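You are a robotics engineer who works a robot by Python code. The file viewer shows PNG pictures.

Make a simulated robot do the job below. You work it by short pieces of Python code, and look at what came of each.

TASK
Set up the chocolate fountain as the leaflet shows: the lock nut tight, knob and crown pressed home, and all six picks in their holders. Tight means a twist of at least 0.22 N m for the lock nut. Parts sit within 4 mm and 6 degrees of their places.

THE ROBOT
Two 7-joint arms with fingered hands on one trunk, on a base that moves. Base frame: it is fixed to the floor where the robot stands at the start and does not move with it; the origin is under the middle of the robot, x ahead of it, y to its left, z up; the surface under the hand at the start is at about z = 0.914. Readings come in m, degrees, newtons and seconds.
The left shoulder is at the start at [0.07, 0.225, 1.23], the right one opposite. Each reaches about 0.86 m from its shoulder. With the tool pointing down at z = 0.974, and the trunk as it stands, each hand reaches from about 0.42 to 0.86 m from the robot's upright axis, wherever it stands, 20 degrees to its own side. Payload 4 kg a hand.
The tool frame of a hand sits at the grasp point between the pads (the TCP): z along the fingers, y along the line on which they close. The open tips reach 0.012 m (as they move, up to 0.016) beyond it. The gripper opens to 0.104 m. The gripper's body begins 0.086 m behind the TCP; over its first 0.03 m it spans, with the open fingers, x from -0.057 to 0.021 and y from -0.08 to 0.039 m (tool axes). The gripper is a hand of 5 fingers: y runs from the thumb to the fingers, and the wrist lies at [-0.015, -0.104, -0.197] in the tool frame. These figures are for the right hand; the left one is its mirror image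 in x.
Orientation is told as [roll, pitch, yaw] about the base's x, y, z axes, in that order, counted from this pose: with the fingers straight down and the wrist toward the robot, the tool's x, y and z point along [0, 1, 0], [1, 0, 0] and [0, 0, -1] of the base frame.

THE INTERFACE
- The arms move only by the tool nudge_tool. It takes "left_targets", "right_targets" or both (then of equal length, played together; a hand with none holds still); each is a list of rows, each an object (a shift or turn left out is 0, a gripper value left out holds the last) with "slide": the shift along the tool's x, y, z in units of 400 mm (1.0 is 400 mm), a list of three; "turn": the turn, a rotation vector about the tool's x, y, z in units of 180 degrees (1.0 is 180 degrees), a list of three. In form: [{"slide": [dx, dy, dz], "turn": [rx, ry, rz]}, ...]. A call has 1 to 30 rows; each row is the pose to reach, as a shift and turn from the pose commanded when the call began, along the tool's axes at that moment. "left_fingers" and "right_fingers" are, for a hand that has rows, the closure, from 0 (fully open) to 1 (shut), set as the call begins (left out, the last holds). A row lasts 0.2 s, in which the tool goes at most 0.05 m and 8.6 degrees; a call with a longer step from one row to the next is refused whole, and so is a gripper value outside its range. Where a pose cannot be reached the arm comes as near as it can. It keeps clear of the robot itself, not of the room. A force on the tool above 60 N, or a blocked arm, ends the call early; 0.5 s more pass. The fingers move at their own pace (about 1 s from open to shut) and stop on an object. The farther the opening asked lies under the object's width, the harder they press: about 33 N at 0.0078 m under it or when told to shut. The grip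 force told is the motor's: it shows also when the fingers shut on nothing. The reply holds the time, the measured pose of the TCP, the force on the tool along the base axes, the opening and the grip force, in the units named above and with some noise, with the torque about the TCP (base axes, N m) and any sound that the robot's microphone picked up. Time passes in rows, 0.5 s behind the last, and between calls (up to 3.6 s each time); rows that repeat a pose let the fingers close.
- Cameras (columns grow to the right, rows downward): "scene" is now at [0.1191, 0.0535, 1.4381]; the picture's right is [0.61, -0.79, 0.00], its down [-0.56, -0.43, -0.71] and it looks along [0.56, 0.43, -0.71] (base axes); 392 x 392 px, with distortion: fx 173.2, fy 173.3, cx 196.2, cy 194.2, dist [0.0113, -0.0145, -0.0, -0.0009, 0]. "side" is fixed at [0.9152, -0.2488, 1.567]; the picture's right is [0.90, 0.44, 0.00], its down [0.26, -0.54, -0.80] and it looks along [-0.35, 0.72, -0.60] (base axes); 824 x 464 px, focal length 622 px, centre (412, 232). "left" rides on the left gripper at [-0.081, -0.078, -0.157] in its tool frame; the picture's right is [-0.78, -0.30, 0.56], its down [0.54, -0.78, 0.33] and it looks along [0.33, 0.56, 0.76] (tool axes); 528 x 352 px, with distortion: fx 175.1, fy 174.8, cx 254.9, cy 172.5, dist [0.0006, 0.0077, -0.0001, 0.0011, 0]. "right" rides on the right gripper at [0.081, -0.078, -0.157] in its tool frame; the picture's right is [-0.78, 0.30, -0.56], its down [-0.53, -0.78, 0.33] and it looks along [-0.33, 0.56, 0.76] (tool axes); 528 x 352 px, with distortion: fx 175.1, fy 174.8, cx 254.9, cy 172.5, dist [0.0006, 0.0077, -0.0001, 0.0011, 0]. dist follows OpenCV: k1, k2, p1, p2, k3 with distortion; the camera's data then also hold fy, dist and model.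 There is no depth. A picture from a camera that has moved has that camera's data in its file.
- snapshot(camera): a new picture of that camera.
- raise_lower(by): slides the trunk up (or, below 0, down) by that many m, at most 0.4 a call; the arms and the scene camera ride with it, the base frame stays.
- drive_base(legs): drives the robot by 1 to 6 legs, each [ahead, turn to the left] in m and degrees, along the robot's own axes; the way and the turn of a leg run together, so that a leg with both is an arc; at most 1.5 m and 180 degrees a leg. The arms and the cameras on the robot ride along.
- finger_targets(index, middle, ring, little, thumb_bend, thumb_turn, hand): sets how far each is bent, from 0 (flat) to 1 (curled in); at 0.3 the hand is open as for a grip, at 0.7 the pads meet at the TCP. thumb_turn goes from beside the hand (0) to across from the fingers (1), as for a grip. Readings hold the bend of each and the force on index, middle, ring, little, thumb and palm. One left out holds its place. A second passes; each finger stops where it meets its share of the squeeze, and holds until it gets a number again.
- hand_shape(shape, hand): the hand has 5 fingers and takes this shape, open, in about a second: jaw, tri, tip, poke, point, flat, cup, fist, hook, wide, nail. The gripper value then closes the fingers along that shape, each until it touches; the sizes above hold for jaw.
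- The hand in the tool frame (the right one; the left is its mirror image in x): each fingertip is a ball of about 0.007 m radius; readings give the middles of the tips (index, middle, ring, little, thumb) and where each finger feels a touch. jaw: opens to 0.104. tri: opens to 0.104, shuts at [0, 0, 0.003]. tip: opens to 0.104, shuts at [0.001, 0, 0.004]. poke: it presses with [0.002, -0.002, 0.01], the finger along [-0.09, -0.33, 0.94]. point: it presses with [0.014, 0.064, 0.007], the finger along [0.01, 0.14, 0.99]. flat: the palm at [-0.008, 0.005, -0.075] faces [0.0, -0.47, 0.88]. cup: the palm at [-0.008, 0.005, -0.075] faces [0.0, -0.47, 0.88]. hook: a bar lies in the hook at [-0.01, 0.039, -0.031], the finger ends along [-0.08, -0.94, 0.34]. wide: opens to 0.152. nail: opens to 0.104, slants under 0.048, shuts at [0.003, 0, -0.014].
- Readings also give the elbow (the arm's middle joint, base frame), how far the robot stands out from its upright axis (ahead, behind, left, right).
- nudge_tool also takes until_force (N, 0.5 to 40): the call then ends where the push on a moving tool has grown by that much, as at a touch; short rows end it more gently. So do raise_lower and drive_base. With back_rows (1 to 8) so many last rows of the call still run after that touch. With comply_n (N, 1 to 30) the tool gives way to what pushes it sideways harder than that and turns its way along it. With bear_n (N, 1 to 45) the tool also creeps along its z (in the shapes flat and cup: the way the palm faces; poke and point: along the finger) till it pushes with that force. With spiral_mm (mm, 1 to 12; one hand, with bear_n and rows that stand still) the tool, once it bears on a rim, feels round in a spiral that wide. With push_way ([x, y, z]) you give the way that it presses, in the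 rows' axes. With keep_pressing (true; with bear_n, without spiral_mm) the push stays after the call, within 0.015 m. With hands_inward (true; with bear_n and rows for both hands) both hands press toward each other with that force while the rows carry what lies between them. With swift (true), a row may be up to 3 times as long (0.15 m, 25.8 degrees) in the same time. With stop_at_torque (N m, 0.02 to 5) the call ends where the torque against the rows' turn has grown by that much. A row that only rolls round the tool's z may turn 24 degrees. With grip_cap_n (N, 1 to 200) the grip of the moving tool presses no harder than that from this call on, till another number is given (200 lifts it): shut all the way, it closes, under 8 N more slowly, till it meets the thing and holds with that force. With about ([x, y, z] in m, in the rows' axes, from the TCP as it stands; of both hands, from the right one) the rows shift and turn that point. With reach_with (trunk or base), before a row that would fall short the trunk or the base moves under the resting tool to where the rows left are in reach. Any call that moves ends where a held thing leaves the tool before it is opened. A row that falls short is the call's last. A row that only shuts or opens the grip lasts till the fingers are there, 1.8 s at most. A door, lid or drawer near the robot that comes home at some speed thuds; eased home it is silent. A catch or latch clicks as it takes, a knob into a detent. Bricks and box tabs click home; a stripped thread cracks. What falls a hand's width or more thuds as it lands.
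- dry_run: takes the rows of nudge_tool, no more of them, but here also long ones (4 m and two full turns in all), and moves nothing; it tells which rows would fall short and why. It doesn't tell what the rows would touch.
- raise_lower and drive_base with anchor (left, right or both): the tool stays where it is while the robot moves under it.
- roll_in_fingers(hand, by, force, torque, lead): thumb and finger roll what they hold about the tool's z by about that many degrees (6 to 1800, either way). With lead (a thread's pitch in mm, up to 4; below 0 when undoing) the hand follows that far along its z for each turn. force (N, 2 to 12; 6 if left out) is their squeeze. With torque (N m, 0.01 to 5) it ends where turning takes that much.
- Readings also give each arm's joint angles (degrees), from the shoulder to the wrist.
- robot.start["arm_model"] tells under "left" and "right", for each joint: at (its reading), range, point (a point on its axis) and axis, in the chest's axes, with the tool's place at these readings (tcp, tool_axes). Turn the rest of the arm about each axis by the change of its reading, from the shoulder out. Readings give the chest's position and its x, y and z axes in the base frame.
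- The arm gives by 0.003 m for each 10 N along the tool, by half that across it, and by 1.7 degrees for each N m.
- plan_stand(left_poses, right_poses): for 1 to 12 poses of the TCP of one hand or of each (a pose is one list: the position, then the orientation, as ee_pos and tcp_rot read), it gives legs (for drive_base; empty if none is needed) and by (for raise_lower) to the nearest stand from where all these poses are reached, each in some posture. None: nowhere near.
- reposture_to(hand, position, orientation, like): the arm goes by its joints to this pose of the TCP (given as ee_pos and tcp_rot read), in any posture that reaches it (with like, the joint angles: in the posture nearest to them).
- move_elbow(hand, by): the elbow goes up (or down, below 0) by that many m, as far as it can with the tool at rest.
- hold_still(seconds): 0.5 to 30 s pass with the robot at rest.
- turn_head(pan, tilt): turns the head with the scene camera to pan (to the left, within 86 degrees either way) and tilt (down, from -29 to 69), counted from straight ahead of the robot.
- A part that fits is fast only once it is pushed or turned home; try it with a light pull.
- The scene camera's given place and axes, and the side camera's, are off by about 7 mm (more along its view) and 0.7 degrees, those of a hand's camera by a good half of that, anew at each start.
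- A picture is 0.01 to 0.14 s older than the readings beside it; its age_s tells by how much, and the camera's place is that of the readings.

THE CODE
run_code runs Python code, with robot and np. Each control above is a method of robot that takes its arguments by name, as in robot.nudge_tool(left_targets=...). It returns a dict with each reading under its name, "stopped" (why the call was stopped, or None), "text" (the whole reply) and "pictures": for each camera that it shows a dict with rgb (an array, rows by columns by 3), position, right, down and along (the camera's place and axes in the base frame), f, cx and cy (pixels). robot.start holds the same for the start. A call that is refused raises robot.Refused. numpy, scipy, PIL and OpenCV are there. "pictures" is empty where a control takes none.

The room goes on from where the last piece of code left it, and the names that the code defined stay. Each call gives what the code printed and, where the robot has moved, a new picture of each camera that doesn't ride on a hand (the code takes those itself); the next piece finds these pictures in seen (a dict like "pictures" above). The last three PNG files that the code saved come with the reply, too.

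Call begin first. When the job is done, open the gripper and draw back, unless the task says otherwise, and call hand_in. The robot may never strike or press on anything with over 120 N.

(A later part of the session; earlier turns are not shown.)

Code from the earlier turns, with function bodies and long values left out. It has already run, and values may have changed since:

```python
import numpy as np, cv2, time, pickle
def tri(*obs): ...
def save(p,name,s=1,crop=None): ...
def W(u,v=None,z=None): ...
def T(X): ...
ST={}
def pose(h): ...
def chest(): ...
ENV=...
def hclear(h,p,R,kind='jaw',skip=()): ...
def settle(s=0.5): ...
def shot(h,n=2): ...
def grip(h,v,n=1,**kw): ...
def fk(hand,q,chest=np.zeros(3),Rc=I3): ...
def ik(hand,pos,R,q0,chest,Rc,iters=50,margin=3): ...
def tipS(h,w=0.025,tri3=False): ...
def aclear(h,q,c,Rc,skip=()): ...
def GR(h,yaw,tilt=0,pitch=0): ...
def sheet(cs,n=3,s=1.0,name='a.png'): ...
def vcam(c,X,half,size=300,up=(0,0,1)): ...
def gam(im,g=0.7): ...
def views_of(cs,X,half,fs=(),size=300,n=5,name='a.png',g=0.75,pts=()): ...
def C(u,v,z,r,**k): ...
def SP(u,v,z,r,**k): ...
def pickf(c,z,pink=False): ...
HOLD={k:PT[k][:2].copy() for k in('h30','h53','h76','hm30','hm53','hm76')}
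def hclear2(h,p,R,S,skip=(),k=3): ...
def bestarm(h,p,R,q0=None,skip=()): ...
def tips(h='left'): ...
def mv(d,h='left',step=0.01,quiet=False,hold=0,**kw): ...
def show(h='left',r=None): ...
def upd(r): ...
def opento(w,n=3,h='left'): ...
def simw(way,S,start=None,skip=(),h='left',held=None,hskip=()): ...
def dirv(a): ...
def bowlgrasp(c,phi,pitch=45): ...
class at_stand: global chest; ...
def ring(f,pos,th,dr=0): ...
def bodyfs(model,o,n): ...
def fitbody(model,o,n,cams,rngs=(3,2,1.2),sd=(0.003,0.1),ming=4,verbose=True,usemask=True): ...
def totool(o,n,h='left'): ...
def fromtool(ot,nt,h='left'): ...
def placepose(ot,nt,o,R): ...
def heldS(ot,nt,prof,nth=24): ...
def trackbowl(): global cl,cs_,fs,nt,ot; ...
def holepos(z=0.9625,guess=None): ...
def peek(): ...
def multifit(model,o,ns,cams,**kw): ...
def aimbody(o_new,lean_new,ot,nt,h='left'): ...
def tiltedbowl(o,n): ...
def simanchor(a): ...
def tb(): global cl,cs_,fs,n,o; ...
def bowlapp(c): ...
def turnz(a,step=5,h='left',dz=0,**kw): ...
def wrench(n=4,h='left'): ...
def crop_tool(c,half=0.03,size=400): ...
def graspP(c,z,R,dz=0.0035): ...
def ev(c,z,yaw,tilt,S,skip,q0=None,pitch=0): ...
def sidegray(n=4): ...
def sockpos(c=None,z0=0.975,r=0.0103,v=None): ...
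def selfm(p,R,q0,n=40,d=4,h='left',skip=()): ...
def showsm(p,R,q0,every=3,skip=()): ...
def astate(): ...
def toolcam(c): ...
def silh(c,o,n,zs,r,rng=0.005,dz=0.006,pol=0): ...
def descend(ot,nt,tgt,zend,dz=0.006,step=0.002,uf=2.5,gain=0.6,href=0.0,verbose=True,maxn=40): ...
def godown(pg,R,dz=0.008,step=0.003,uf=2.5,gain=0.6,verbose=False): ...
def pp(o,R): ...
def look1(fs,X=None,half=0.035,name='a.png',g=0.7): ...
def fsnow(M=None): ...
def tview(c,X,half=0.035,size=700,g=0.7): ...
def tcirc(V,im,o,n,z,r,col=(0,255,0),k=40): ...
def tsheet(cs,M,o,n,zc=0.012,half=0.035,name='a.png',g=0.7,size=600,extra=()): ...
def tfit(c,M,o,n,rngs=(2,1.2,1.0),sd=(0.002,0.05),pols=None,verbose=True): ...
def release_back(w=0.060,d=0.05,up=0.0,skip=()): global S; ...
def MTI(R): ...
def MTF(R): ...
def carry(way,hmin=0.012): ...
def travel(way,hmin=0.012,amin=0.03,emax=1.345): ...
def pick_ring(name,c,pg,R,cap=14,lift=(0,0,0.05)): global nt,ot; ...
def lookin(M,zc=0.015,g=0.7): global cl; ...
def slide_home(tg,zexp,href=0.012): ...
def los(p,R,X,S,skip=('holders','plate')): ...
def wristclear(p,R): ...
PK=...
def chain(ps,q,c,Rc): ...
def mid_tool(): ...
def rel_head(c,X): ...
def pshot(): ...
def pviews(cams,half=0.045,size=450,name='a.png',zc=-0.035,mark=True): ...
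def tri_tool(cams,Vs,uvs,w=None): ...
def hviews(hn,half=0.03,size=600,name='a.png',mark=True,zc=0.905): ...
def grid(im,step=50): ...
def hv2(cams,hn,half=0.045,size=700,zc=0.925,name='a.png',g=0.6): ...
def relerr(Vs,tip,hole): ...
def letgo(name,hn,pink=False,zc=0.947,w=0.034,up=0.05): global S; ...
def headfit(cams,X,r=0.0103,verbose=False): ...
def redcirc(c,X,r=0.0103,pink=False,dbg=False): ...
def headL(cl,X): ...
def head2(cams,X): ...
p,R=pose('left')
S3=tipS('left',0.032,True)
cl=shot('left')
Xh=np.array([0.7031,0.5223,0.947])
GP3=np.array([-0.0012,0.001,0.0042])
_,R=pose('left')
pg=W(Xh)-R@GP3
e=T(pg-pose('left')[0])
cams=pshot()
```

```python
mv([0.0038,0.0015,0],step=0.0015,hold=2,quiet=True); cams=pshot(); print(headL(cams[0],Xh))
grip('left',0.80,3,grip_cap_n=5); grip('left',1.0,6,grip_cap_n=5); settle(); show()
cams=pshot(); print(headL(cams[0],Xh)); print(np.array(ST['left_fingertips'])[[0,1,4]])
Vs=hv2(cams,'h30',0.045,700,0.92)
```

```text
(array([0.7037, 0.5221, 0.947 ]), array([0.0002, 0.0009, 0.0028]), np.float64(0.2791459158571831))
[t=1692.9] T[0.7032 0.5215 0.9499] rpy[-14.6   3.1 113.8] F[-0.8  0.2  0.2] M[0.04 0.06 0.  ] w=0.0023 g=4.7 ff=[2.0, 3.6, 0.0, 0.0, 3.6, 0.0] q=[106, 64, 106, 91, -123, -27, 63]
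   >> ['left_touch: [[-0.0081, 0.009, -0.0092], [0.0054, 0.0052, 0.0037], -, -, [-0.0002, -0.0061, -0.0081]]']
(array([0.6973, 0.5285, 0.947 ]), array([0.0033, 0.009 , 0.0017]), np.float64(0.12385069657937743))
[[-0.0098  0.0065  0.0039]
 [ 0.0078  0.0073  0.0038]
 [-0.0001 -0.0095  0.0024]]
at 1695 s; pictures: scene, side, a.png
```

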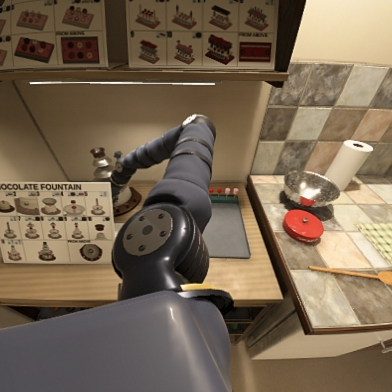

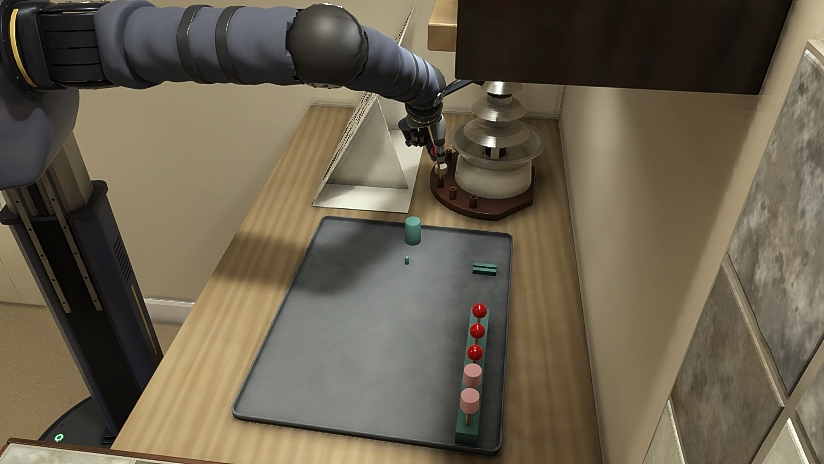

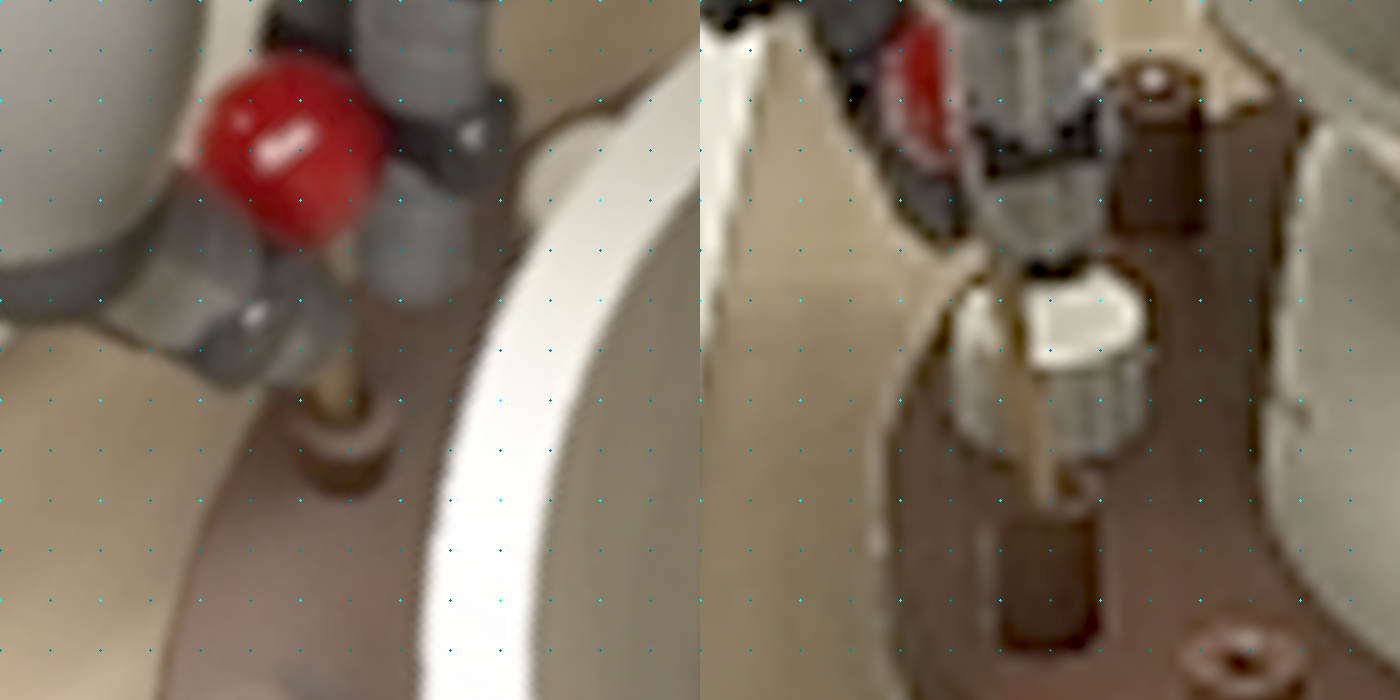

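```python
P,r=head2(cams,np.array([0.701,0.522,0.961])); print(P,r)
Hh,rr=tri((Vs[0],(293,150)),(Vs[1],(262,92))); print(T(Hh),rr)
c=cams[0]; ot=c['tR'].T@(Hh-c['tp']); print(ot)
p,R=pose('left'); S=tipS('left',0.004,True)
pg=W(0.7073,0.5243,0.947)-R@ot; print(T(pg-p),hclear2('left',pg,R,S,('q30',)),hclear2('left',pg,R,tipS('left',0.03,True),('q30',)),bestarm('left',pg,R))
views_of(cams,T(Hh),0.04,[SP(*T(Hh),0.0103)],600,2,pts=tips()[[0,1,4]])
```

```text
[0.6987 0.525  0.9594] [0.0006 0.0006]
[0.6969 0.5253 0.9572] [0.0002 0.0002]
[ 0.0023  0.0058 -0.0085]
[ 0.0104 -0.001  -0.0102] [(3.9, 'bowl', 25), (26.4, 'dome', 28), (27.6, 'holders', 36)] [(5.5, 'bowl', 25), (27.0, 'dome', 28), (27.9, 'holders', 36)] ((0.0468, 'leaflet', 17), array([ 103.,   64.,  109.,   88., -125.,  -27.,   67.]), np.float64(0.0))
at 1695 s; pictures: a.png
```

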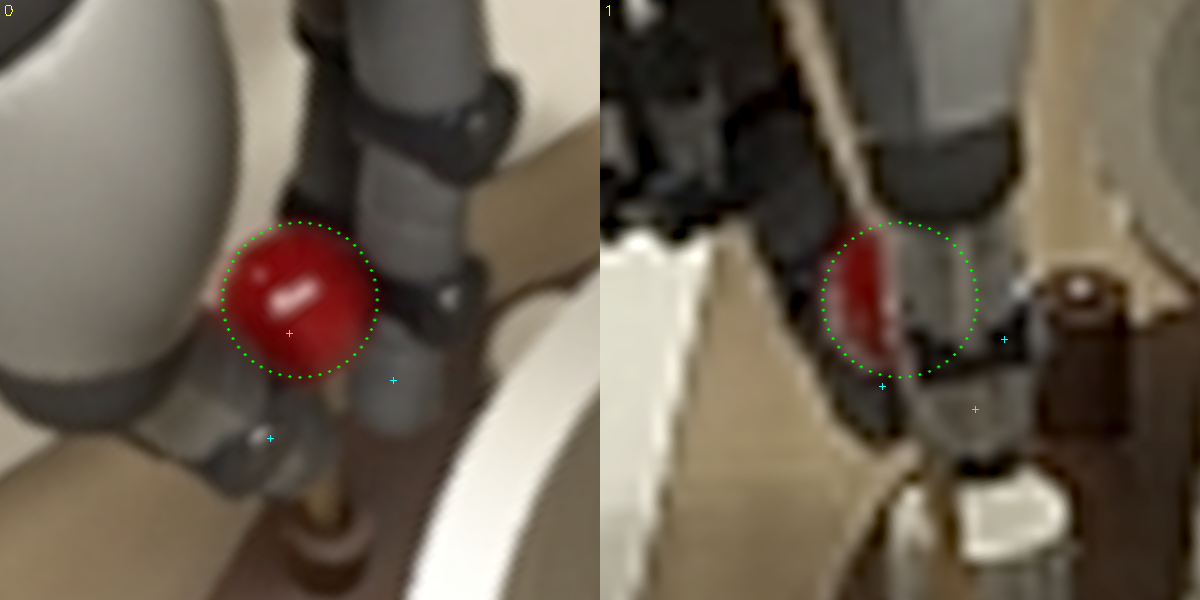

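```python
mv([0.0085,-0.001,0],step=0.0012,until_force=2.3)
mv([0,0,-0.008],step=0.001,until_force=2.3); settle(); show()
cams=pshot(); c=cams[0]; Xh=T(c['tp']+c['tR']@ot); print(Xh,head2(cams,Xh),headL(c,Xh))
Vs=hv2(cams,'h30',0.045,700,0.93)
```

```text
[t=1696.8] T[0.7119 0.5213 0.9516] rpy[-14.5   3.1 113.7] F[-0.7  0.4  0.3] M[0.07 0.07 0.02] w=0.0034 g=3.7 ff=[0.6, 4.0, 0.0, 0.0, 3.0, 0.0] q=[104, 64, 107, 89, -124, -28, 65]
   >> ['left_touch: [[-0.0054, 0.0107, -0.0093], [0.0067, 0.0063, 0.0051], -, -, [0.0004, -0.0083, -0.01]]']
[t=1698.8] T[0.712  0.5194 0.9428] rpy[-14.6   3.2 113.7] F[-0.5  0.3  1.3] M[ 0.01  0.01 -0.02] w=0.0023 g=3.9 ff=[1.6, 3.7, 0.0, 0.0, 3.3, 0.0] q=[103, 64, 109, 89, -124, -27, 66]
   >> ['left_touch: [[-0.0072, 0.0104, -0.0104], [0.0067, 0.0058, 0.005], -, -, [-0.0009, -0.0085, -0.0104]]']
[t=1699.4] T[0.7119 0.5194 0.9426] rpy[-14.6   3.1 113.8] F[-0.6  1.4  0.1] M[0.04 0.03 0.01] w=0.0022 g=3.4 ff=[1.6, 3.5, 0.0, 0.1, 3.4, 0.0] q=[104, 64, 109, 89, -124, -27, 66]
   >> ['left_touch: [[-0.0081, 0.0117, -0.0102], [0.0056, 0.0063, 0.0051], -, -, [-0.0012, -0.0078, -0.0095]]']
[0.7054 0.5233 0.9499] (array([0.7079, 0.5242, 0.9523]), array([0.0006, 0.0006])) (array([0.7061, 0.5251, 0.9499]), array([ 0.001 ,  0.0071, -0.0082]), np.float64(0.2849596948746747))
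at 1701 s; pictures: scene, side, a.png
```

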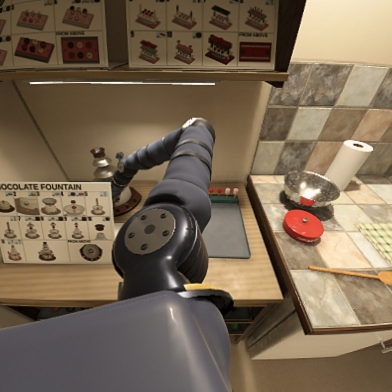

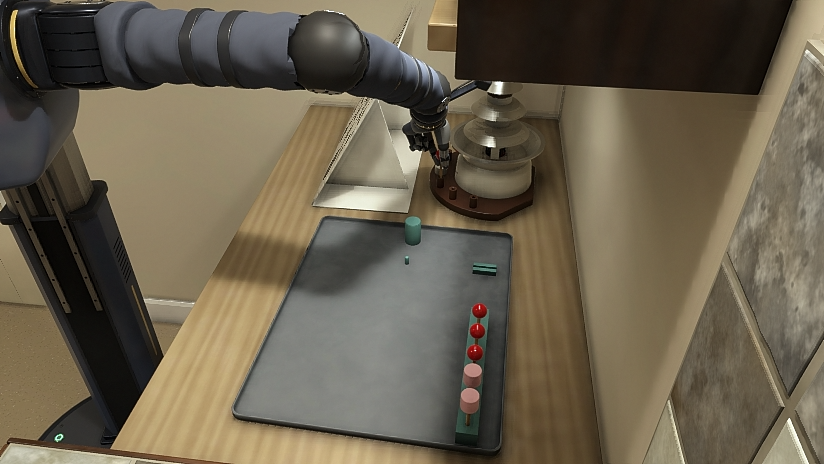

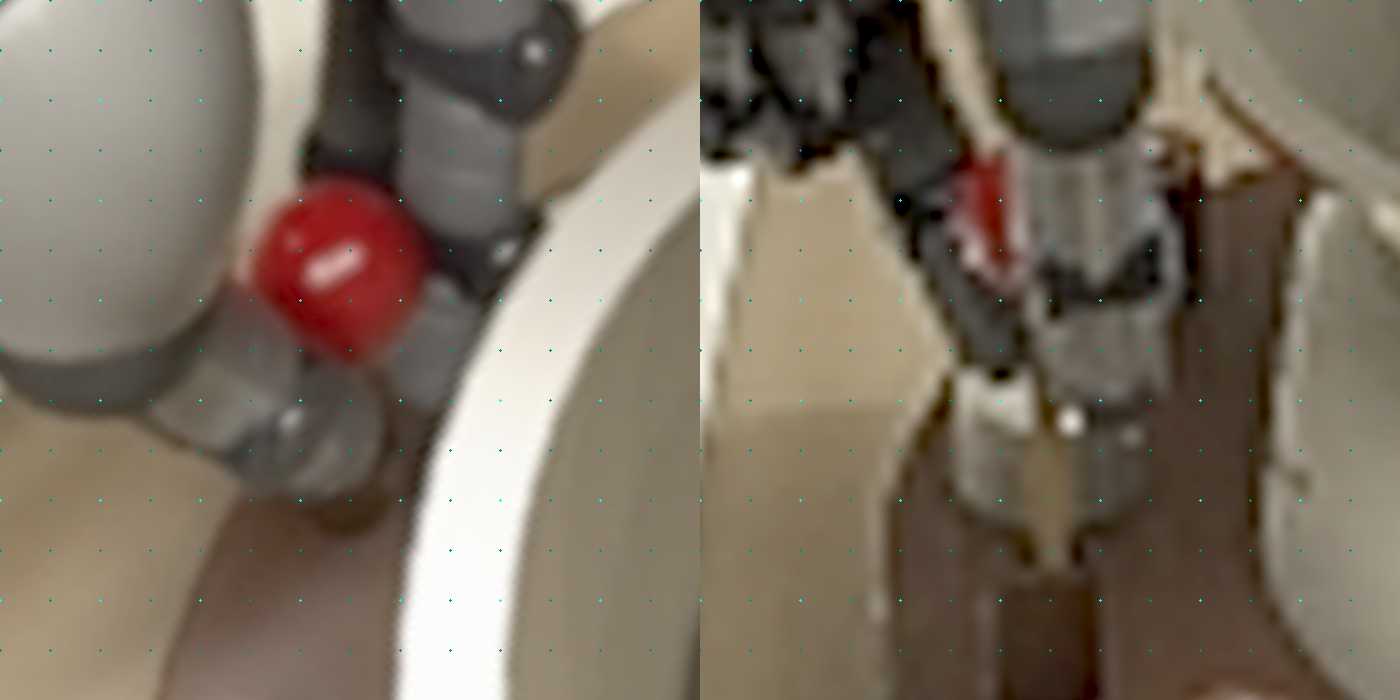

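```python
mv([0,0,-0.0035],step=0.0007,until_force=2.2)
for w in (0.006,0.012,0.022,0.036): opento(w,2)
settle(1); show(); S=tipS('left',0.037,True)
cams=pshot(); Xh=np.array([0.7073,0.5243,0.947]); print(headL(cams[0],Xh))
Vs=hv2(cams,'h30',0.045,700,0.93)
```

```text
[t=1702.7] T[0.7124 0.5218 0.9393] rpy[-14.6   3.1 113.8] F[-0.8  0.8 -0.6] M[0.09 0.05 0.  ] w=0.0031 g=3.9 ff=[1.6, 3.7, 0.1, 0.0, 3.4, 0.0] q=[103, 64, 110, 89, -124, -27, 66]
   >> ['left_touch: [[-0.0075, 0.0112, -0.0099], [0.0061, 0.0065, 0.0049], -, -, [-0.0012, -0.0072, -0.01]]']
[t=1707.2] T[0.711  0.5212 0.9394] rpy[-14.7   3.2 113.7] F[ 0.4  0.2 -0.3] M[ 0.03 -0.01 -0.01] w=0.0348 g=0.0 ff=[0.1, 0.0, 0.0, 0.0, 0.1, 0.1] q=[103, 64, 109, 89, -124, -27, 66]
(array([0.7025, 0.5242, 0.947 ]), array([ 0.0044,  0.0057, -0.0093]), np.float64(0.2751407157809912))
at 1709 s; pictures: scene, side, a.png
```

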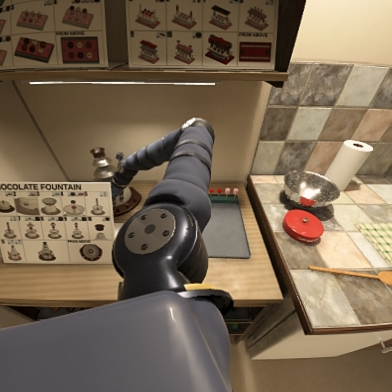

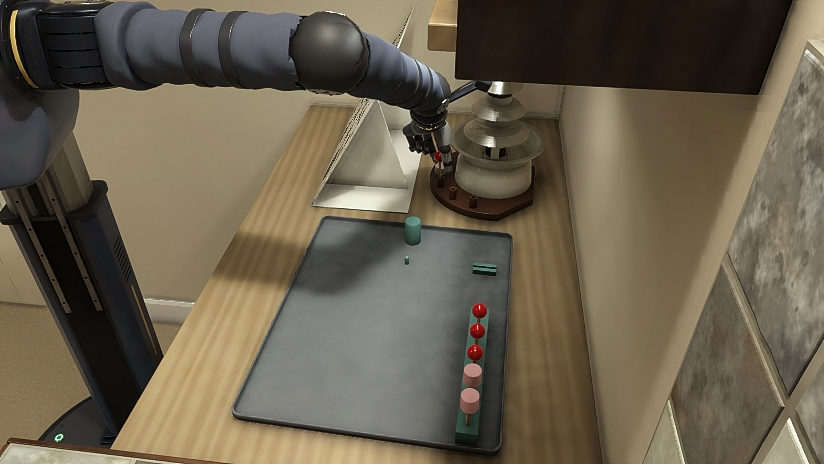

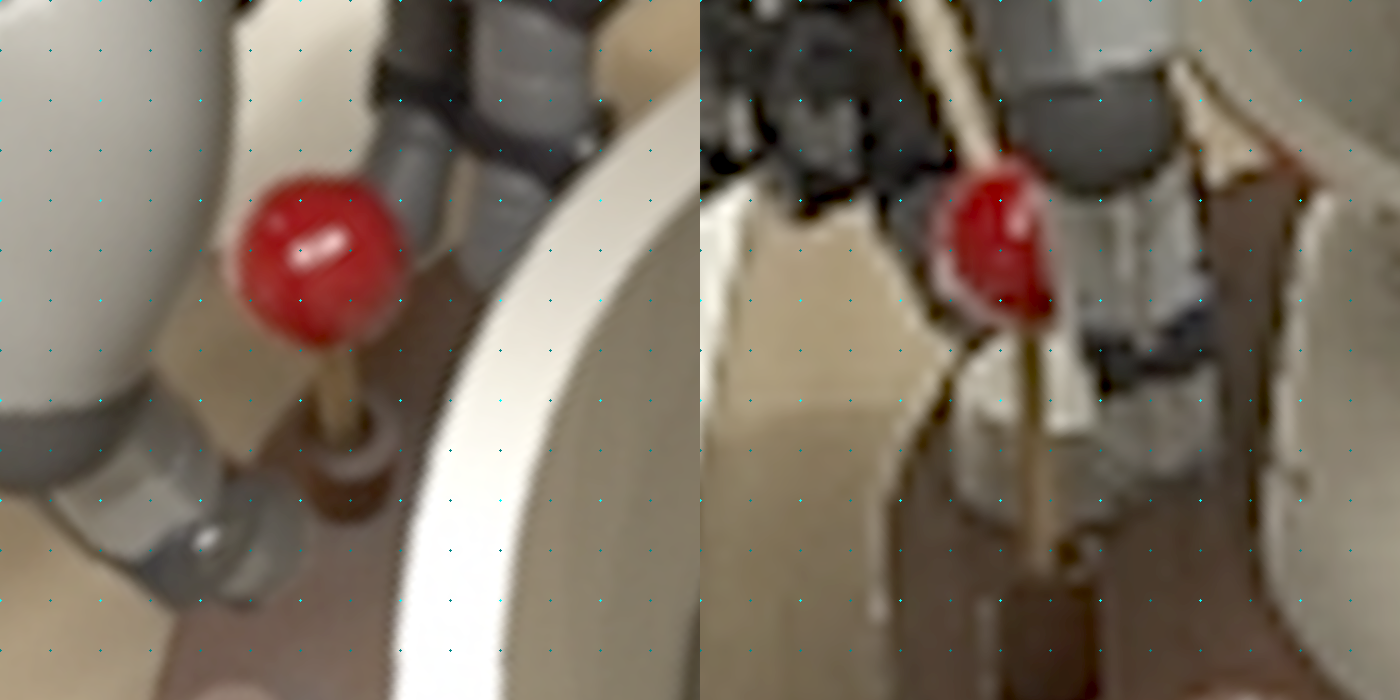

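```python
opento(0.044,2); S=tipS('left',0.045,True); ENV['q30']=pickf([0.7025,0.5242],0.947)
mv([-0.004,0.002,0.003],step=0.002,until_force=2.5,quiet=True)
mv([0,0,0.03],step=0.004,until_force=2.5,quiet=True); mv([0,0,0.025],step=0.008,quiet=True); settle(); show()
cams=pshot(); print(head2(cams,np.array([0.7025,0.5242,0.947])))
Vs=hv2(cams,'h30',0.045,700,0.93)
# grasp options for the pink picks
S=tipS('left',0.037,True)
for k in ('p1','p2'):
  for y in (10,20,30,40):
    for t in (6,10,14):
        R=GR('left',y,t,0); pg=graspP(PK[k],0.935,R)
        print(k,y,t,hclear2('left',pg,R,S,(k,),2))
```

```text
[t=1714.6] T[0.7082 0.5244 0.9951] rpy[-14.6   3.2 113.8] F[0.  0.  0.5] M[0.01 0.03 0.01] w=0.0424 g=0.1 ff=[0.0, 0.0, 0.1, 0.0, 0.0, 0.0] q=[109, 61, 98, 92, -120, -33, 59]
(array([0.7038, 0.523 , 0.9473]), array([0.0001, 0.0001]))
p1 10 6 [(16.6, 'r4', 41), (24.5, 'p2', 58)]
p1 10 10 [(14.0, 'r4', 41), (24.5, 'p2', 58)]
p1 10 14 [(11.3, 'r4', 41), (21.7, 'r3', 47)]
p1 20 6 [(12.6, 'r4', 36), (20.3, 'p2', 58)]
p1 20 10 [(12.3, 'r4', 40), (20.4, 'p2', 58)]
p1 20 14 [(9.9, 'r4', 40), (19.0, 'r3', 47)]
p1 30 6 [(7.9, 'r4', 36), (16.0, 'p2', 58)]
p1 30 10 [(7.5, 'r4', 35), (16.0, 'p2', 58)]
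p1 30 14 [(7.0, 'r4', 35), (16.0, 'p2', 58)]
p1 40 6 [(3.1, 'r4', 35), (11.5, 'p2', 58)]
p1 40 10 [(2.5, 'r4', 35), (11.6, 'p2', 58)]
p1 40 14 [(1.9, 'r4', 35), (11.6, 'p2', 58)]
p2 10 6 [(13.3, 'p1', 40), (30.6, 'r4', 47)]
p2 10 10 [(10.9, 'p1', 40), (26.2, 'r4', 47)]
p2 10 14 [(8.5, 'p1', 40), (21.9, 'r4', 47)]
p2 20 6 [(11.6, 'p1', 35), (27.9, 'r4', 47)]
p2 20 10 [(9.8, 'p1', 40), (23.5, 'r4', 47)]
p2 20 14 [(7.4, 'p1', 40), (19.1, 'r4', 47)]
p2 30 6 [(6.3, 'p1', 35), (28.0, 'r4', 47)]
p2 30 10 [(5.4, 'p1', 34), (24.0, 'r4', 47)]
p2 30 14 [(4.5, 'p1', 34), (20.0, 'r4', 47)]
p2 40 6 [(0.8, 'p1', 34), (30.7, 'r4', 47)]
p2 40 10 [(-0.3, 'p1', 34), (27.5, 'r4', 47)]
p2 40 14 [(-1.3, 'p1', 34), (24.3, 'r4', 47)]
at 1717 s; pictures: scene, side, a.png
```

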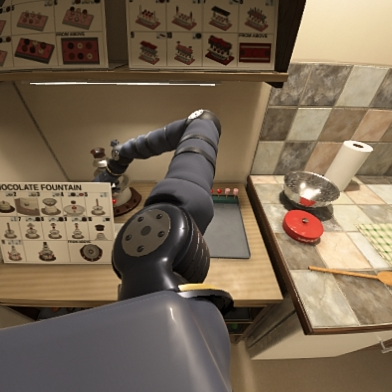

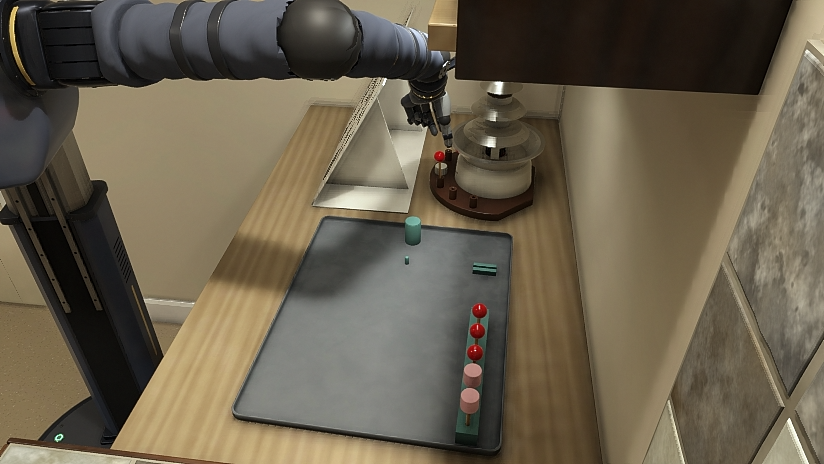

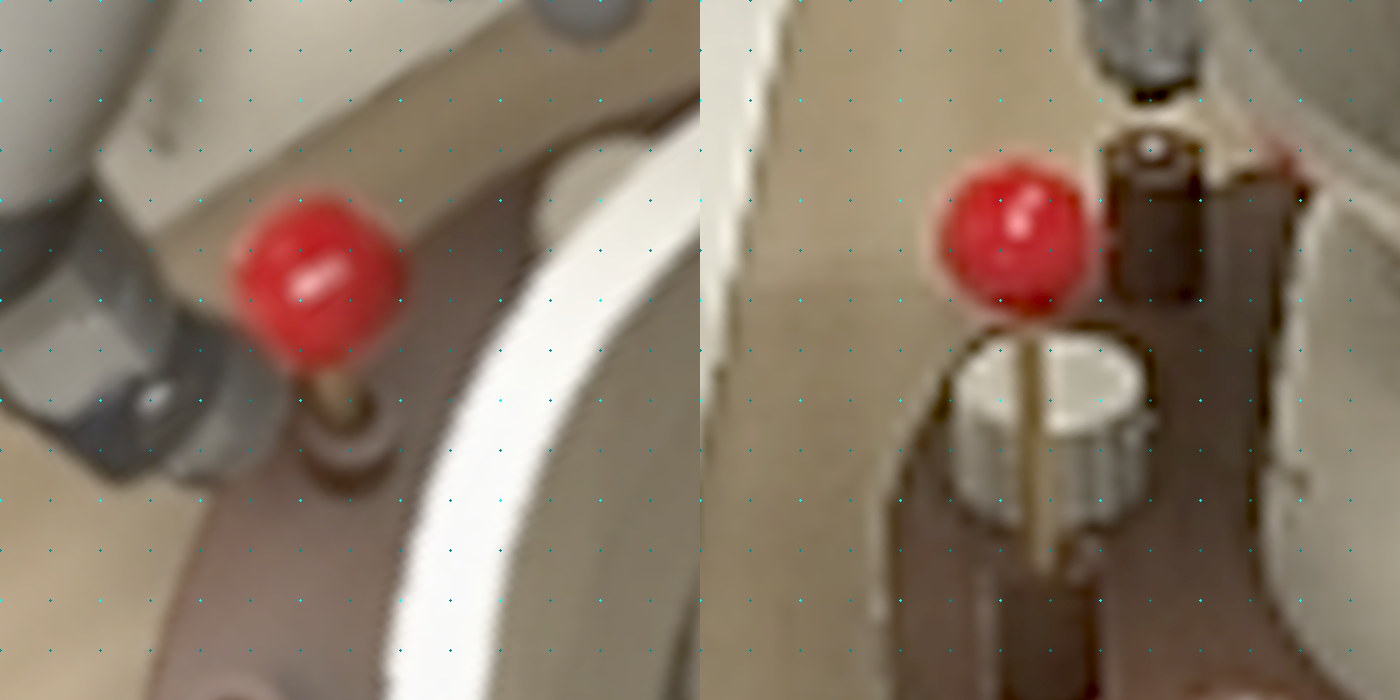

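```python
ENV['q30']=pickf([0.7038,0.523],0.947)
for y,t in ((138,10),(138,14),(132,14),(144,14)):
    R2=GR('left',y,t); pg=graspP(HOLD['h53'],0.948,R2); print(y,t,hclear2('left',pg,R2,tipS('left',0.034,True)),bestarm('left',pg,R2))
S=tipS('left',0.044,True)
Rg=GR('left',20,10); pg=graspP(PK['p1'],0.935,Rg)
way=[(W(0.72,0.44,1.02),GR('left',112,14)),(W(0.76,0.25,1.03),GR('left',85,12)),(W(0.785,0.06,1.03),GR('left',50,10)),(pg+[0,0,0.06],Rg)]
st=simw(way,S); _=simw([(pg,Rg)],tipS('left',0.037,True),start=st,skip=('p1',))
```

```text
138 10 [(5.1, 'q30', 27), (8.6, 'bowl', 26), (38.9, 'dome', 28)] ((0.1233, 'crown', 17), array([  86.,   64.,  116.,   68., -138.,  -62.,  105.]), np.float64(0.0))
138 14 [(5.3, 'q30', 27), (9.1, 'bowl', 27), (39.3, 'dome', 28)] ((0.1327, 'leaflet', 16), array([  85.,   61.,  116.,   71., -137.,  -58.,  106.]), np.float64(0.0))
132 14 [(6.3, 'q30', 27), (6.4, 'bowl', 26), (37.1, 'dome', 28)] ((0.125, 'leaflet', 17), array([  87.,   60.,  115.,   76., -136.,  -52.,  100.]), np.float64(0.0001))
144 14 [(4.8, 'q30', 27), (11.9, 'bowl', 27), (41.6, 'dome', 28)] ((0.128, 'tS', 17), array([  83.,   63.,  117.,   67., -138.,  -63.,  113.]), np.float64(0.0))
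[0.72 0.44 1.02] hand (0.0245, 'bowl', 28) arm (0.0701, 'leaflet') obj (9,) err 0.0 [102, 46, 100, 98, -125, -38, 69] min|q6| 33
[0.76 0.25 1.03] hand (0.0439, 'leaflet', 44) arm (0.1105, 'shelf') obj (9,) err 0.0001 [105, 23, 106, 102, -128, -34, 63] min|q6| 34
[0.785 0.06  1.03 ] hand (0.0734, 'r3', 36) arm (0.1244, 'shelf') obj (9,) err 0.0002 [109, 11, 115, 96, -131, -26, 49] min|q6| 26
[0.793 0.002 0.998] hand (0.0446, 'p1', 36) arm (0.1225, 'shelf') obj (9,) err 0.0 [125, 25, 134, 95, -140, 0, 20] min|q6| 0
[0.793 0.002 0.938] hand (0.0123, 'r4', 40) arm (0.1263, 'shelf') obj (9,) err 0.0 [118, 30, 141, 92, -140, 6, 20] min|q6| 1
at 1717 s; pictures: none, as the robot has not moved
```

```python
def family(p,R,q0,c=None,Rc=None,n=7,step=6):
    if c is None: c,Rc=chest()
    out=[]
    for sg in (1,-1):
        q,e=ik('left',p,R,q0,c,Rc,iters=80); prev=None
        for i in range(n):
            pt,Rt,pts,axs=fk('left',q,c,Rc); d=pt-pts; J=np.vstack([np.cross(axs,d).T,0.3*axs.T]); nv=np.linalg.svd(J)[2][-1]
            if prev is None: nv=nv*np.sign(nv[0])*sg
            elif nv@prev<0: nv=-nv
            prev=nv
            if i or sg==1: out.append((sg*i,T(pts[3]).round(3).tolist(),q.round().astype(int).tolist(),aclear('left',q,c,Rc)[:2],round(e,4)))
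            for k in range(3): q,e=ik('left',p,R,q+nv*step,c,Rc,iters=40)
    for o in sorted(out): print('  ',o)
family(pg,Rg,np.array([105,20,130,92,-100,-15,-15.]),n=5,step=5)
```

```text
(-4, [0.387, -0.086, 1.17], [73, 4, 99, 92, -60, -47, -4], (0.0939, 'cstuff'), np.float64(0.0))
   (-3, [0.398, -0.092, 1.211], [81, 6, 106, 92, -63, -40, -10], (0.1172, 'cstuff'), np.float64(0.0))
   (-2, [0.412, -0.091, 1.252], [88, 9, 113, 92, -66, -32, -16], (0.1378, 'cstuff'), np.float64(0.0))
   (-1, [0.429, -0.081, 1.29], [96, 12, 120, 92, -68, -24, -23], (0.1469, 'cstuff'), np.float64(0.0))
   (0, [0.447, -0.067, 1.322], [102, 16, 126, 92, -67, -17, -32], (0.149, 'cstuff'), np.float64(0.0))
   (1, [0.462, -0.051, 1.344], [107, 20, 130, 92, -63, -12, -42], (0.149, 'cstuff'), np.float64(0.0001))
   (2, [0.472, -0.04, 1.356], [109, 22, 133, 92, -55, -9, -53], (0.149, 'cstuff'), np.float64(0.0001))
   (3, [0.478, -0.032, 1.363], [111, 24, 135, 92, -46, -7, -64], (0.149, 'cstuff'), np.float64(0.0))
   (4, [0.482, -0.027, 1.367], [112, 25, 136, 92, -36, -6, -76], (0.149, 'cstuff'), np.float64(0.0))
at 1717 s; pictures: none, as the robot has not moved
```

```python
travel(way[:1]); travel(way[1:3],emax=1.29)
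opento(0.038,2); S=tipS('left',0.039,True)
travel([(pg+[0,0,0.07],GR('left',33,10)),(pg+[0,0,0.045],Rg)],emax=1.29)
cams=pshot()
fs=[C(*PK['p1'],0.945,0.0113),C(*PK['p1'],0.925,0.0113),SP(*PK['r4'],0.934,0.0103),C(*PK['p2'],0.945,0.0113)]
views_of(cams,np.r_[PK['p1'],0.935],0.06,fs,600,2,pts=tips()[[0,1,4]])
```

```text
[0.72 0.44 1.02] hand (0.0245, 'bowl', 28) arm (0.0701, 'leaflet') obj (9,) err 0.0 [102, 46, 100, 98, -125, -38, 69] min|q6| 33
   stand [  0.038   0.221 -76.4     1.267] elb [0.565 0.063 1.313] (0.1089, 'shelf', 8) [103, 46, 100, 98, -126, -38, 69]
[t=1719.2] T[0.7211 0.4397 1.0214] rpy[-13.9   0.1 112.1] F[-0.2 -0.   0.1] M[-0.01  0.    0.02] w=0.0424 g=0.2 ff=[0.0, 0.0, 0.0, 0.0, 0.0, 0.1] q=[103, 46, 100, 98, -126, -38, 69]
[0.76 0.25 1.03] hand (0.0444, 'leaflet', 44) arm (0.1098, 'shelf') obj (9,) err 0.0001 [105, 23, 105, 102, -128, -34, 63] min|q6| 34
[0.785 0.06  1.03 ] hand (0.0734, 'r3', 36) arm (0.1245, 'shelf') obj (9,) err 0.0002 [109, 11, 115, 96, -131, -26, 49] min|q6| 26
   stand [  0.038   0.221 -76.4     1.265] elb [ 0.467 -0.058  1.257] (0.1341, 'shelf', 17) [89, 20, 97, 103, -107, -49, 51]
   stand [  0.038   0.221 -76.4     1.266] elb [ 0.393 -0.098  1.275] (0.1406, 'shelf', 17) [92, 5, 100, 97, -102, -43, 34]
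[t=1726.8] T[0.7846 0.0588 1.0293] rpy[-10.1  -0.2  49.7] F[ 0.   0.1 -0.2] M[-0.03  0.01  0.04] w=0.0424 g=0.0 ff=[0.1, 0.1, 0.0, 0.1, 0.1, 0.0] q=[92, 5, 100, 97, -102, -43, 34]
[0.793 0.002 1.008] hand (0.0533, 'p1', 36) arm (0.1433, 'shelf') obj (9,) err 0.0 [94, 5, 105, 93, -93, -36, 16] min|q6| 36
[0.793 0.002 0.983] hand (0.0299, 'p1', 36) arm (0.1644, 'shelf') obj (9,) err 0.0 [96, 8, 111, 95, -73, -33, -16] min|q6| 32
   stand [  0.038   0.221 -76.4     1.268] elb [ 0.391 -0.098  1.283] (0.1576, 'shelf', 17) [93, 5, 105, 93, -92, -37, 16]
   stand [  0.038   0.221 -76.4     1.269] elb [ 0.405 -0.091  1.29 ] (0.1729, 'cstuff', 14) [95, 8, 111, 95, -72, -33, -16]
[t=1731.7] T[0.793  0.0017 0.9831] rpy[-9.9  0.1 19.5] F[-0.3 -0.1 -0.2] M[ 0.03  0.01 -0.01] w=0.0378 g=0.0 ff=[0.0, 0.0, 0.1, 0.0, 0.0, 0.0] q=[95, 8, 111, 95, -72, -33, -16]
at 1734 s; pictures: scene, side, a.png
```

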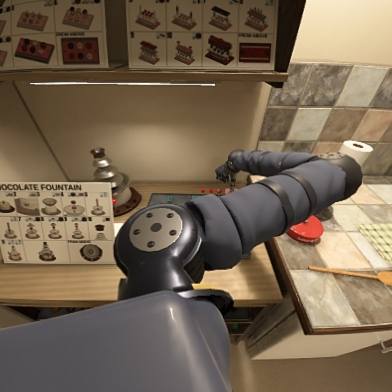

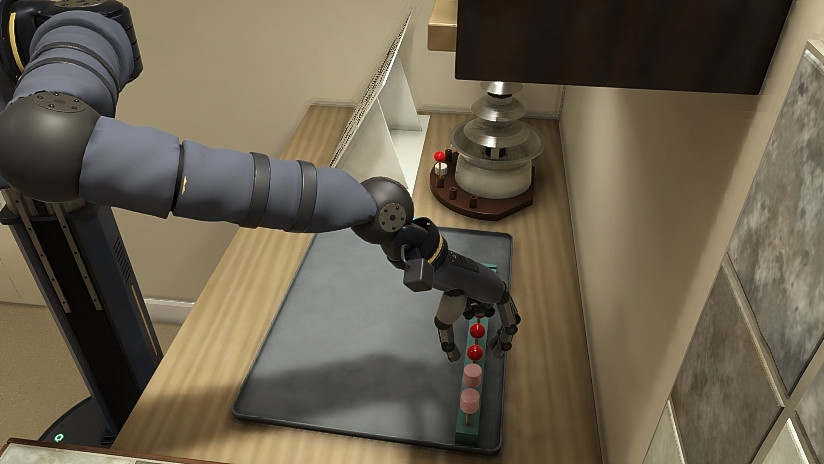

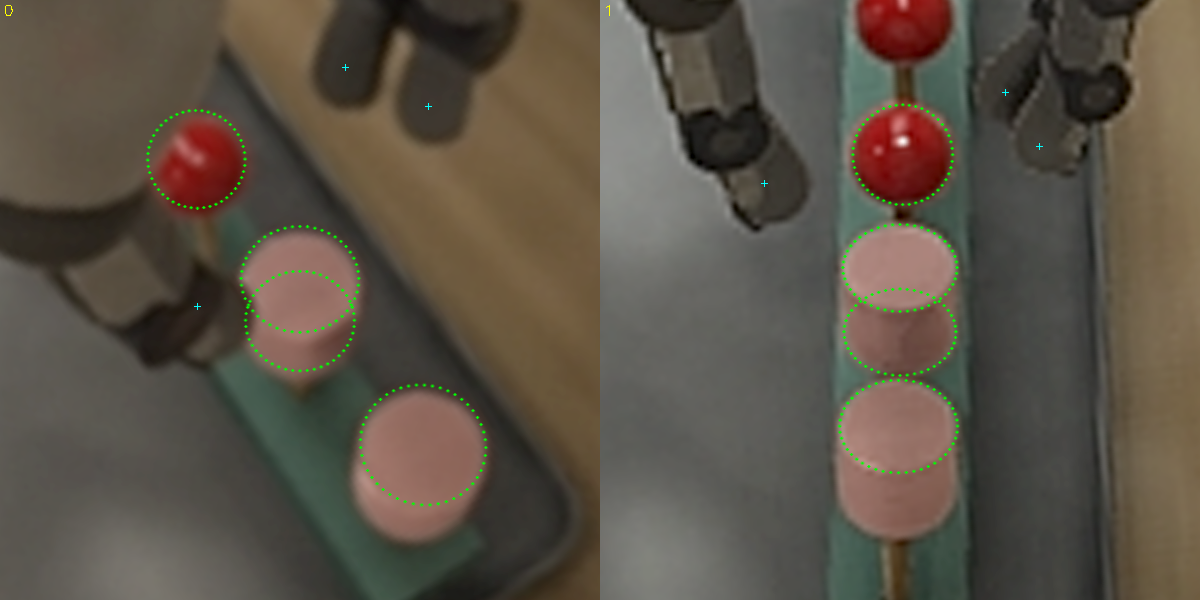

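```python
Xh=np.r_[PK['p1'],0.936]; _,R=pose('left'); pg=W(Xh)-R@np.array([-0.0005,0.001,0.004])
godown(pg,R,dz=0.012,step=0.004); cams=pshot(); show()
fs=[C(*PK['p1'],0.945,0.0113),C(*PK['p1'],0.925,0.0113)]
views_of(cams,Xh,0.04,fs,500,2,'a.png',pts=tips()[[0,1,4]])
grip('left',0.76,2,grip_cap_n=7); grip('left',1.0,6,grip_cap_n=7); settle(); show()
cams=pshot(); views_of(cams,Xh,0.04,fs,500,2,'b.png',pts=tips()[[0,1,4]])
```

```text
end err [ 0.4  0.4 -0.8]
[t=1742.7] T[0.792  0.002  0.9408] rpy[-10.    0.   19.6] F[ 1.   1.1 -0.4] M[ 0.01 -0.03  0.01] w=0.0378 g=0.2 ff=[0.0, 0.1, 0.1, 0.0, 0.0, 0.1] q=[90, 9, 114, 93, -66, -31, -18]
[t=1746.5] T[0.792  0.0015 0.9408] rpy[-10.   -0.1  19.6] F[-0.5  0.7  0.7] M[ 0.01 -0.    0.  ] w=0.0153 g=5.8 ff=[2.9, 3.2, 0.1, 0.0, 5.3, 0.0] q=[90, 9, 114, 93, -66, -31, -18]
   >> ['left_touch: [[-0.005, 0.0072, 0.0036], [0.0061, 0.0097, 0.0039], -, -, [-0.0001, -0.0121, 0.0031]]']
at 1749 s; pictures: scene, side, a.png, b.png
```

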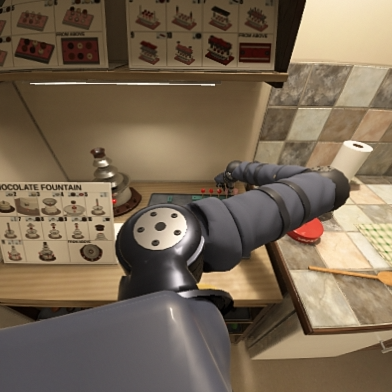

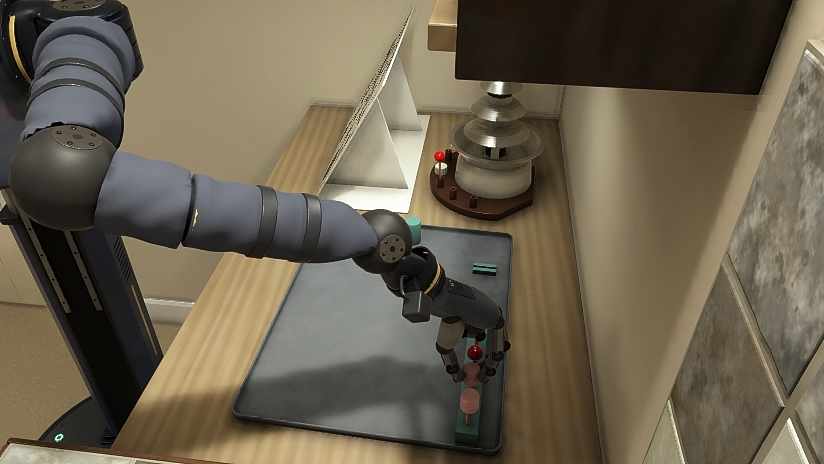

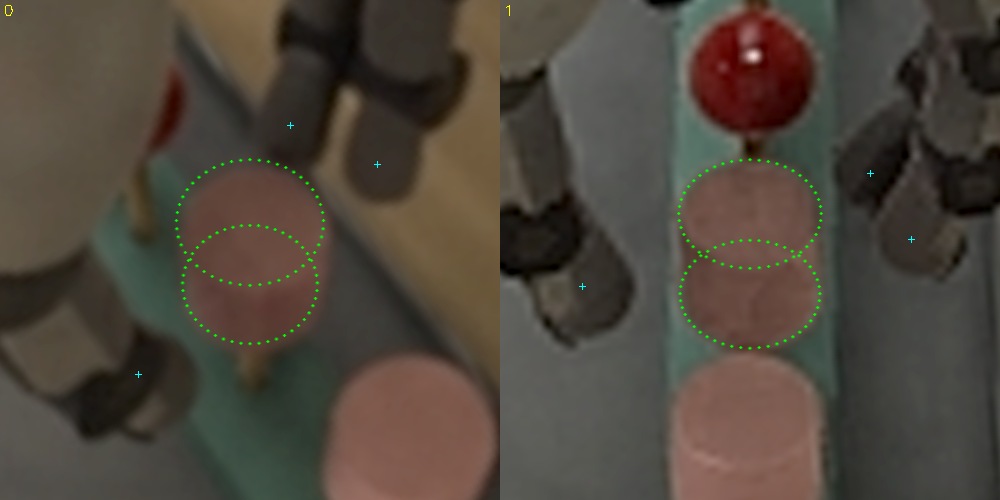

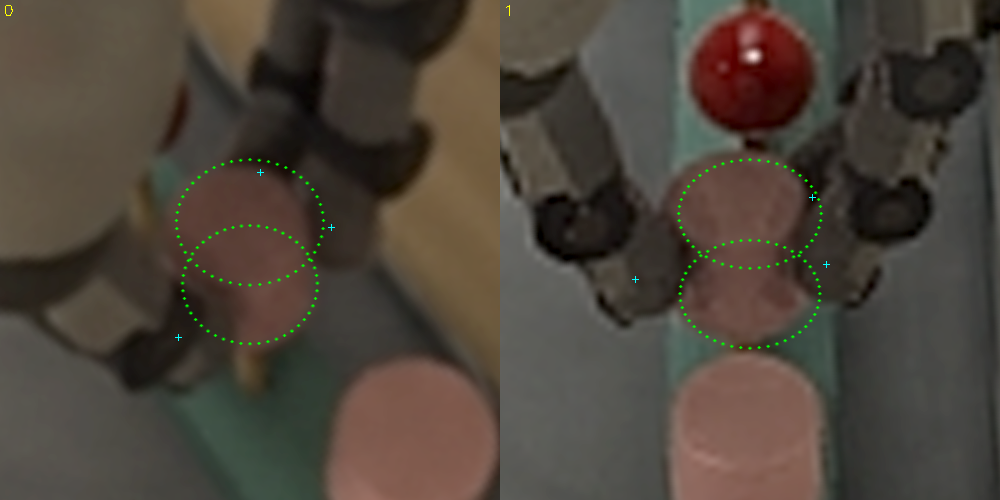

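```python
ENV.pop('p1',None)
def liftout():
    for d,s in ((0.012,0.003),(0.02,0.004),(0.06,0.008)):
        r=mv([0,0,d],step=s,until_force=4,quiet=True)
        if r['stopped']: raise RuntimeError('stopped')
    settle(); show()
ot=np.array([0.0,0.0,0.004]); nt=pose('left')[1].T@np.array([0,0,1.]); LP=0.072
liftout()
PROF=[(0.002,-LP+0.001),(0.002,-0.055),(0.002,-0.04),(0.002,-0.025),(0.011,0.009),(0.011,-0.011)]
HS=heldS(ot,nt,PROF,12); S=tipS('left',0.018,True)
carry([(W(0.74,0.06,1.03),GR('left',30,10))]); cA=pshot()
carry([(W(0.73,0.15,1.03),GR('left',75,10)),(W(0.73,0.2,1.02),GR('left',115,10))]); cB=pshot()
cams=cA+cB
def pv(cams,half=0.05,size=500,zc=-0.032,name='a.png'):
    Vs=[vcam(c,c['tp']+c['tR']@(ot+nt*zc),half,size) for c in cams]; sheet([grid(gam(V['rgb'],0.7)) for V in Vs],2,1,name); return Vs
Vs=pv(cams)
```

```text
[t=1754.7] T[0.7937 0.0007 1.0321] rpy[-10.    0.   19.6] F[ 0.4 -0.4 -0.3] M[-0.01  0.   -0.01] w=0.0156 g=4.5 ff=[2.1, 2.4, 0.0, 0.0, 4.0, 0.0] q=[99, 7, 106, 97, -79, -36, -13]
   >> ['left_touch: [[-0.0046, 0.0076, 0.0043], [0.0072, 0.0095, 0.0047], -, -, [0.001, -0.0125, 0.0033]]']
[0.74 0.06 1.03] hand (0.0753, 'r4', 36) arm (0.1402, 'shelf') obj (0.0239, 'r4') err 0.0001 [101, 2, 107, 112, -74, -35, -14] min|q6| 35
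   stand [  0.038   0.221 -76.4     1.27 ] elb [ 0.373 -0.102  1.329] (0.1631, 'shelf', 17) [101, 2, 107, 112, -75, -35, -14]
[t=1757.2] T[0.7396 0.0617 1.0302] rpy[-10.1   0.   30.2] F[ 0.3 -0.6 -0.5] M[-0.01 -0.03  0.  ] w=0.0169 g=5.2 ff=[2.5, 2.6, 0.1, 0.0, 4.4, 0.0] q=[101, 2, 107, 112, -75, -35, -14]
   >> ['left_touch: [[-0.0049, 0.0075, 0.0035], [0.0074, 0.01, 0.004], -, -, [0.0002, -0.0123, 0.0027]]']
[0.73 0.15 1.03] hand (0.0849, 'r3', 28) arm (0.1481, 'shelf') obj (0.0494, 'r3') err 0.0 [91, 5, 99, 107, -110, -48, 53] min|q6| 32
[0.73 0.2  1.02] hand (0.0991, 'r2', 58) arm (0.1378, 'shelf') obj (0.0611, 'rack') err 0.0 [84, 18, 96, 90, -121, -75, 93] min|q6| 51
   stand [  0.038   0.221 -76.4     1.273] elb [ 0.394 -0.098  1.271] (0.1467, 'shelf', 17) [90, 5, 99, 107, -110, -48, 53]
   stand [  0.038   0.221 -76.4     1.273] elb [ 0.456 -0.06   1.231] (0.1368, 'shelf', 16) [82, 18, 95, 90, -120, -76, 92]
[t=1766.0] T[0.7303 0.2009 1.0218] rpy[ -9.7  -0.2 114.6] F[0.4 0.1 0.3] M[0.   0.   0.02] w=0.0141 g=6.9 ff=[3.5, 3.6, 0.1, 0.0, 5.9, 0.0] q=[82, 18, 95, 90, -120, -76, 92]
   >> ['left_touch: [[-0.0044, 0.008, 0.0037], [0.0064, 0.0102, 0.0039], -, -, [0.0003, -0.0118, 0.0032]]']
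at 1768 s; pictures: scene, side, a.png
```

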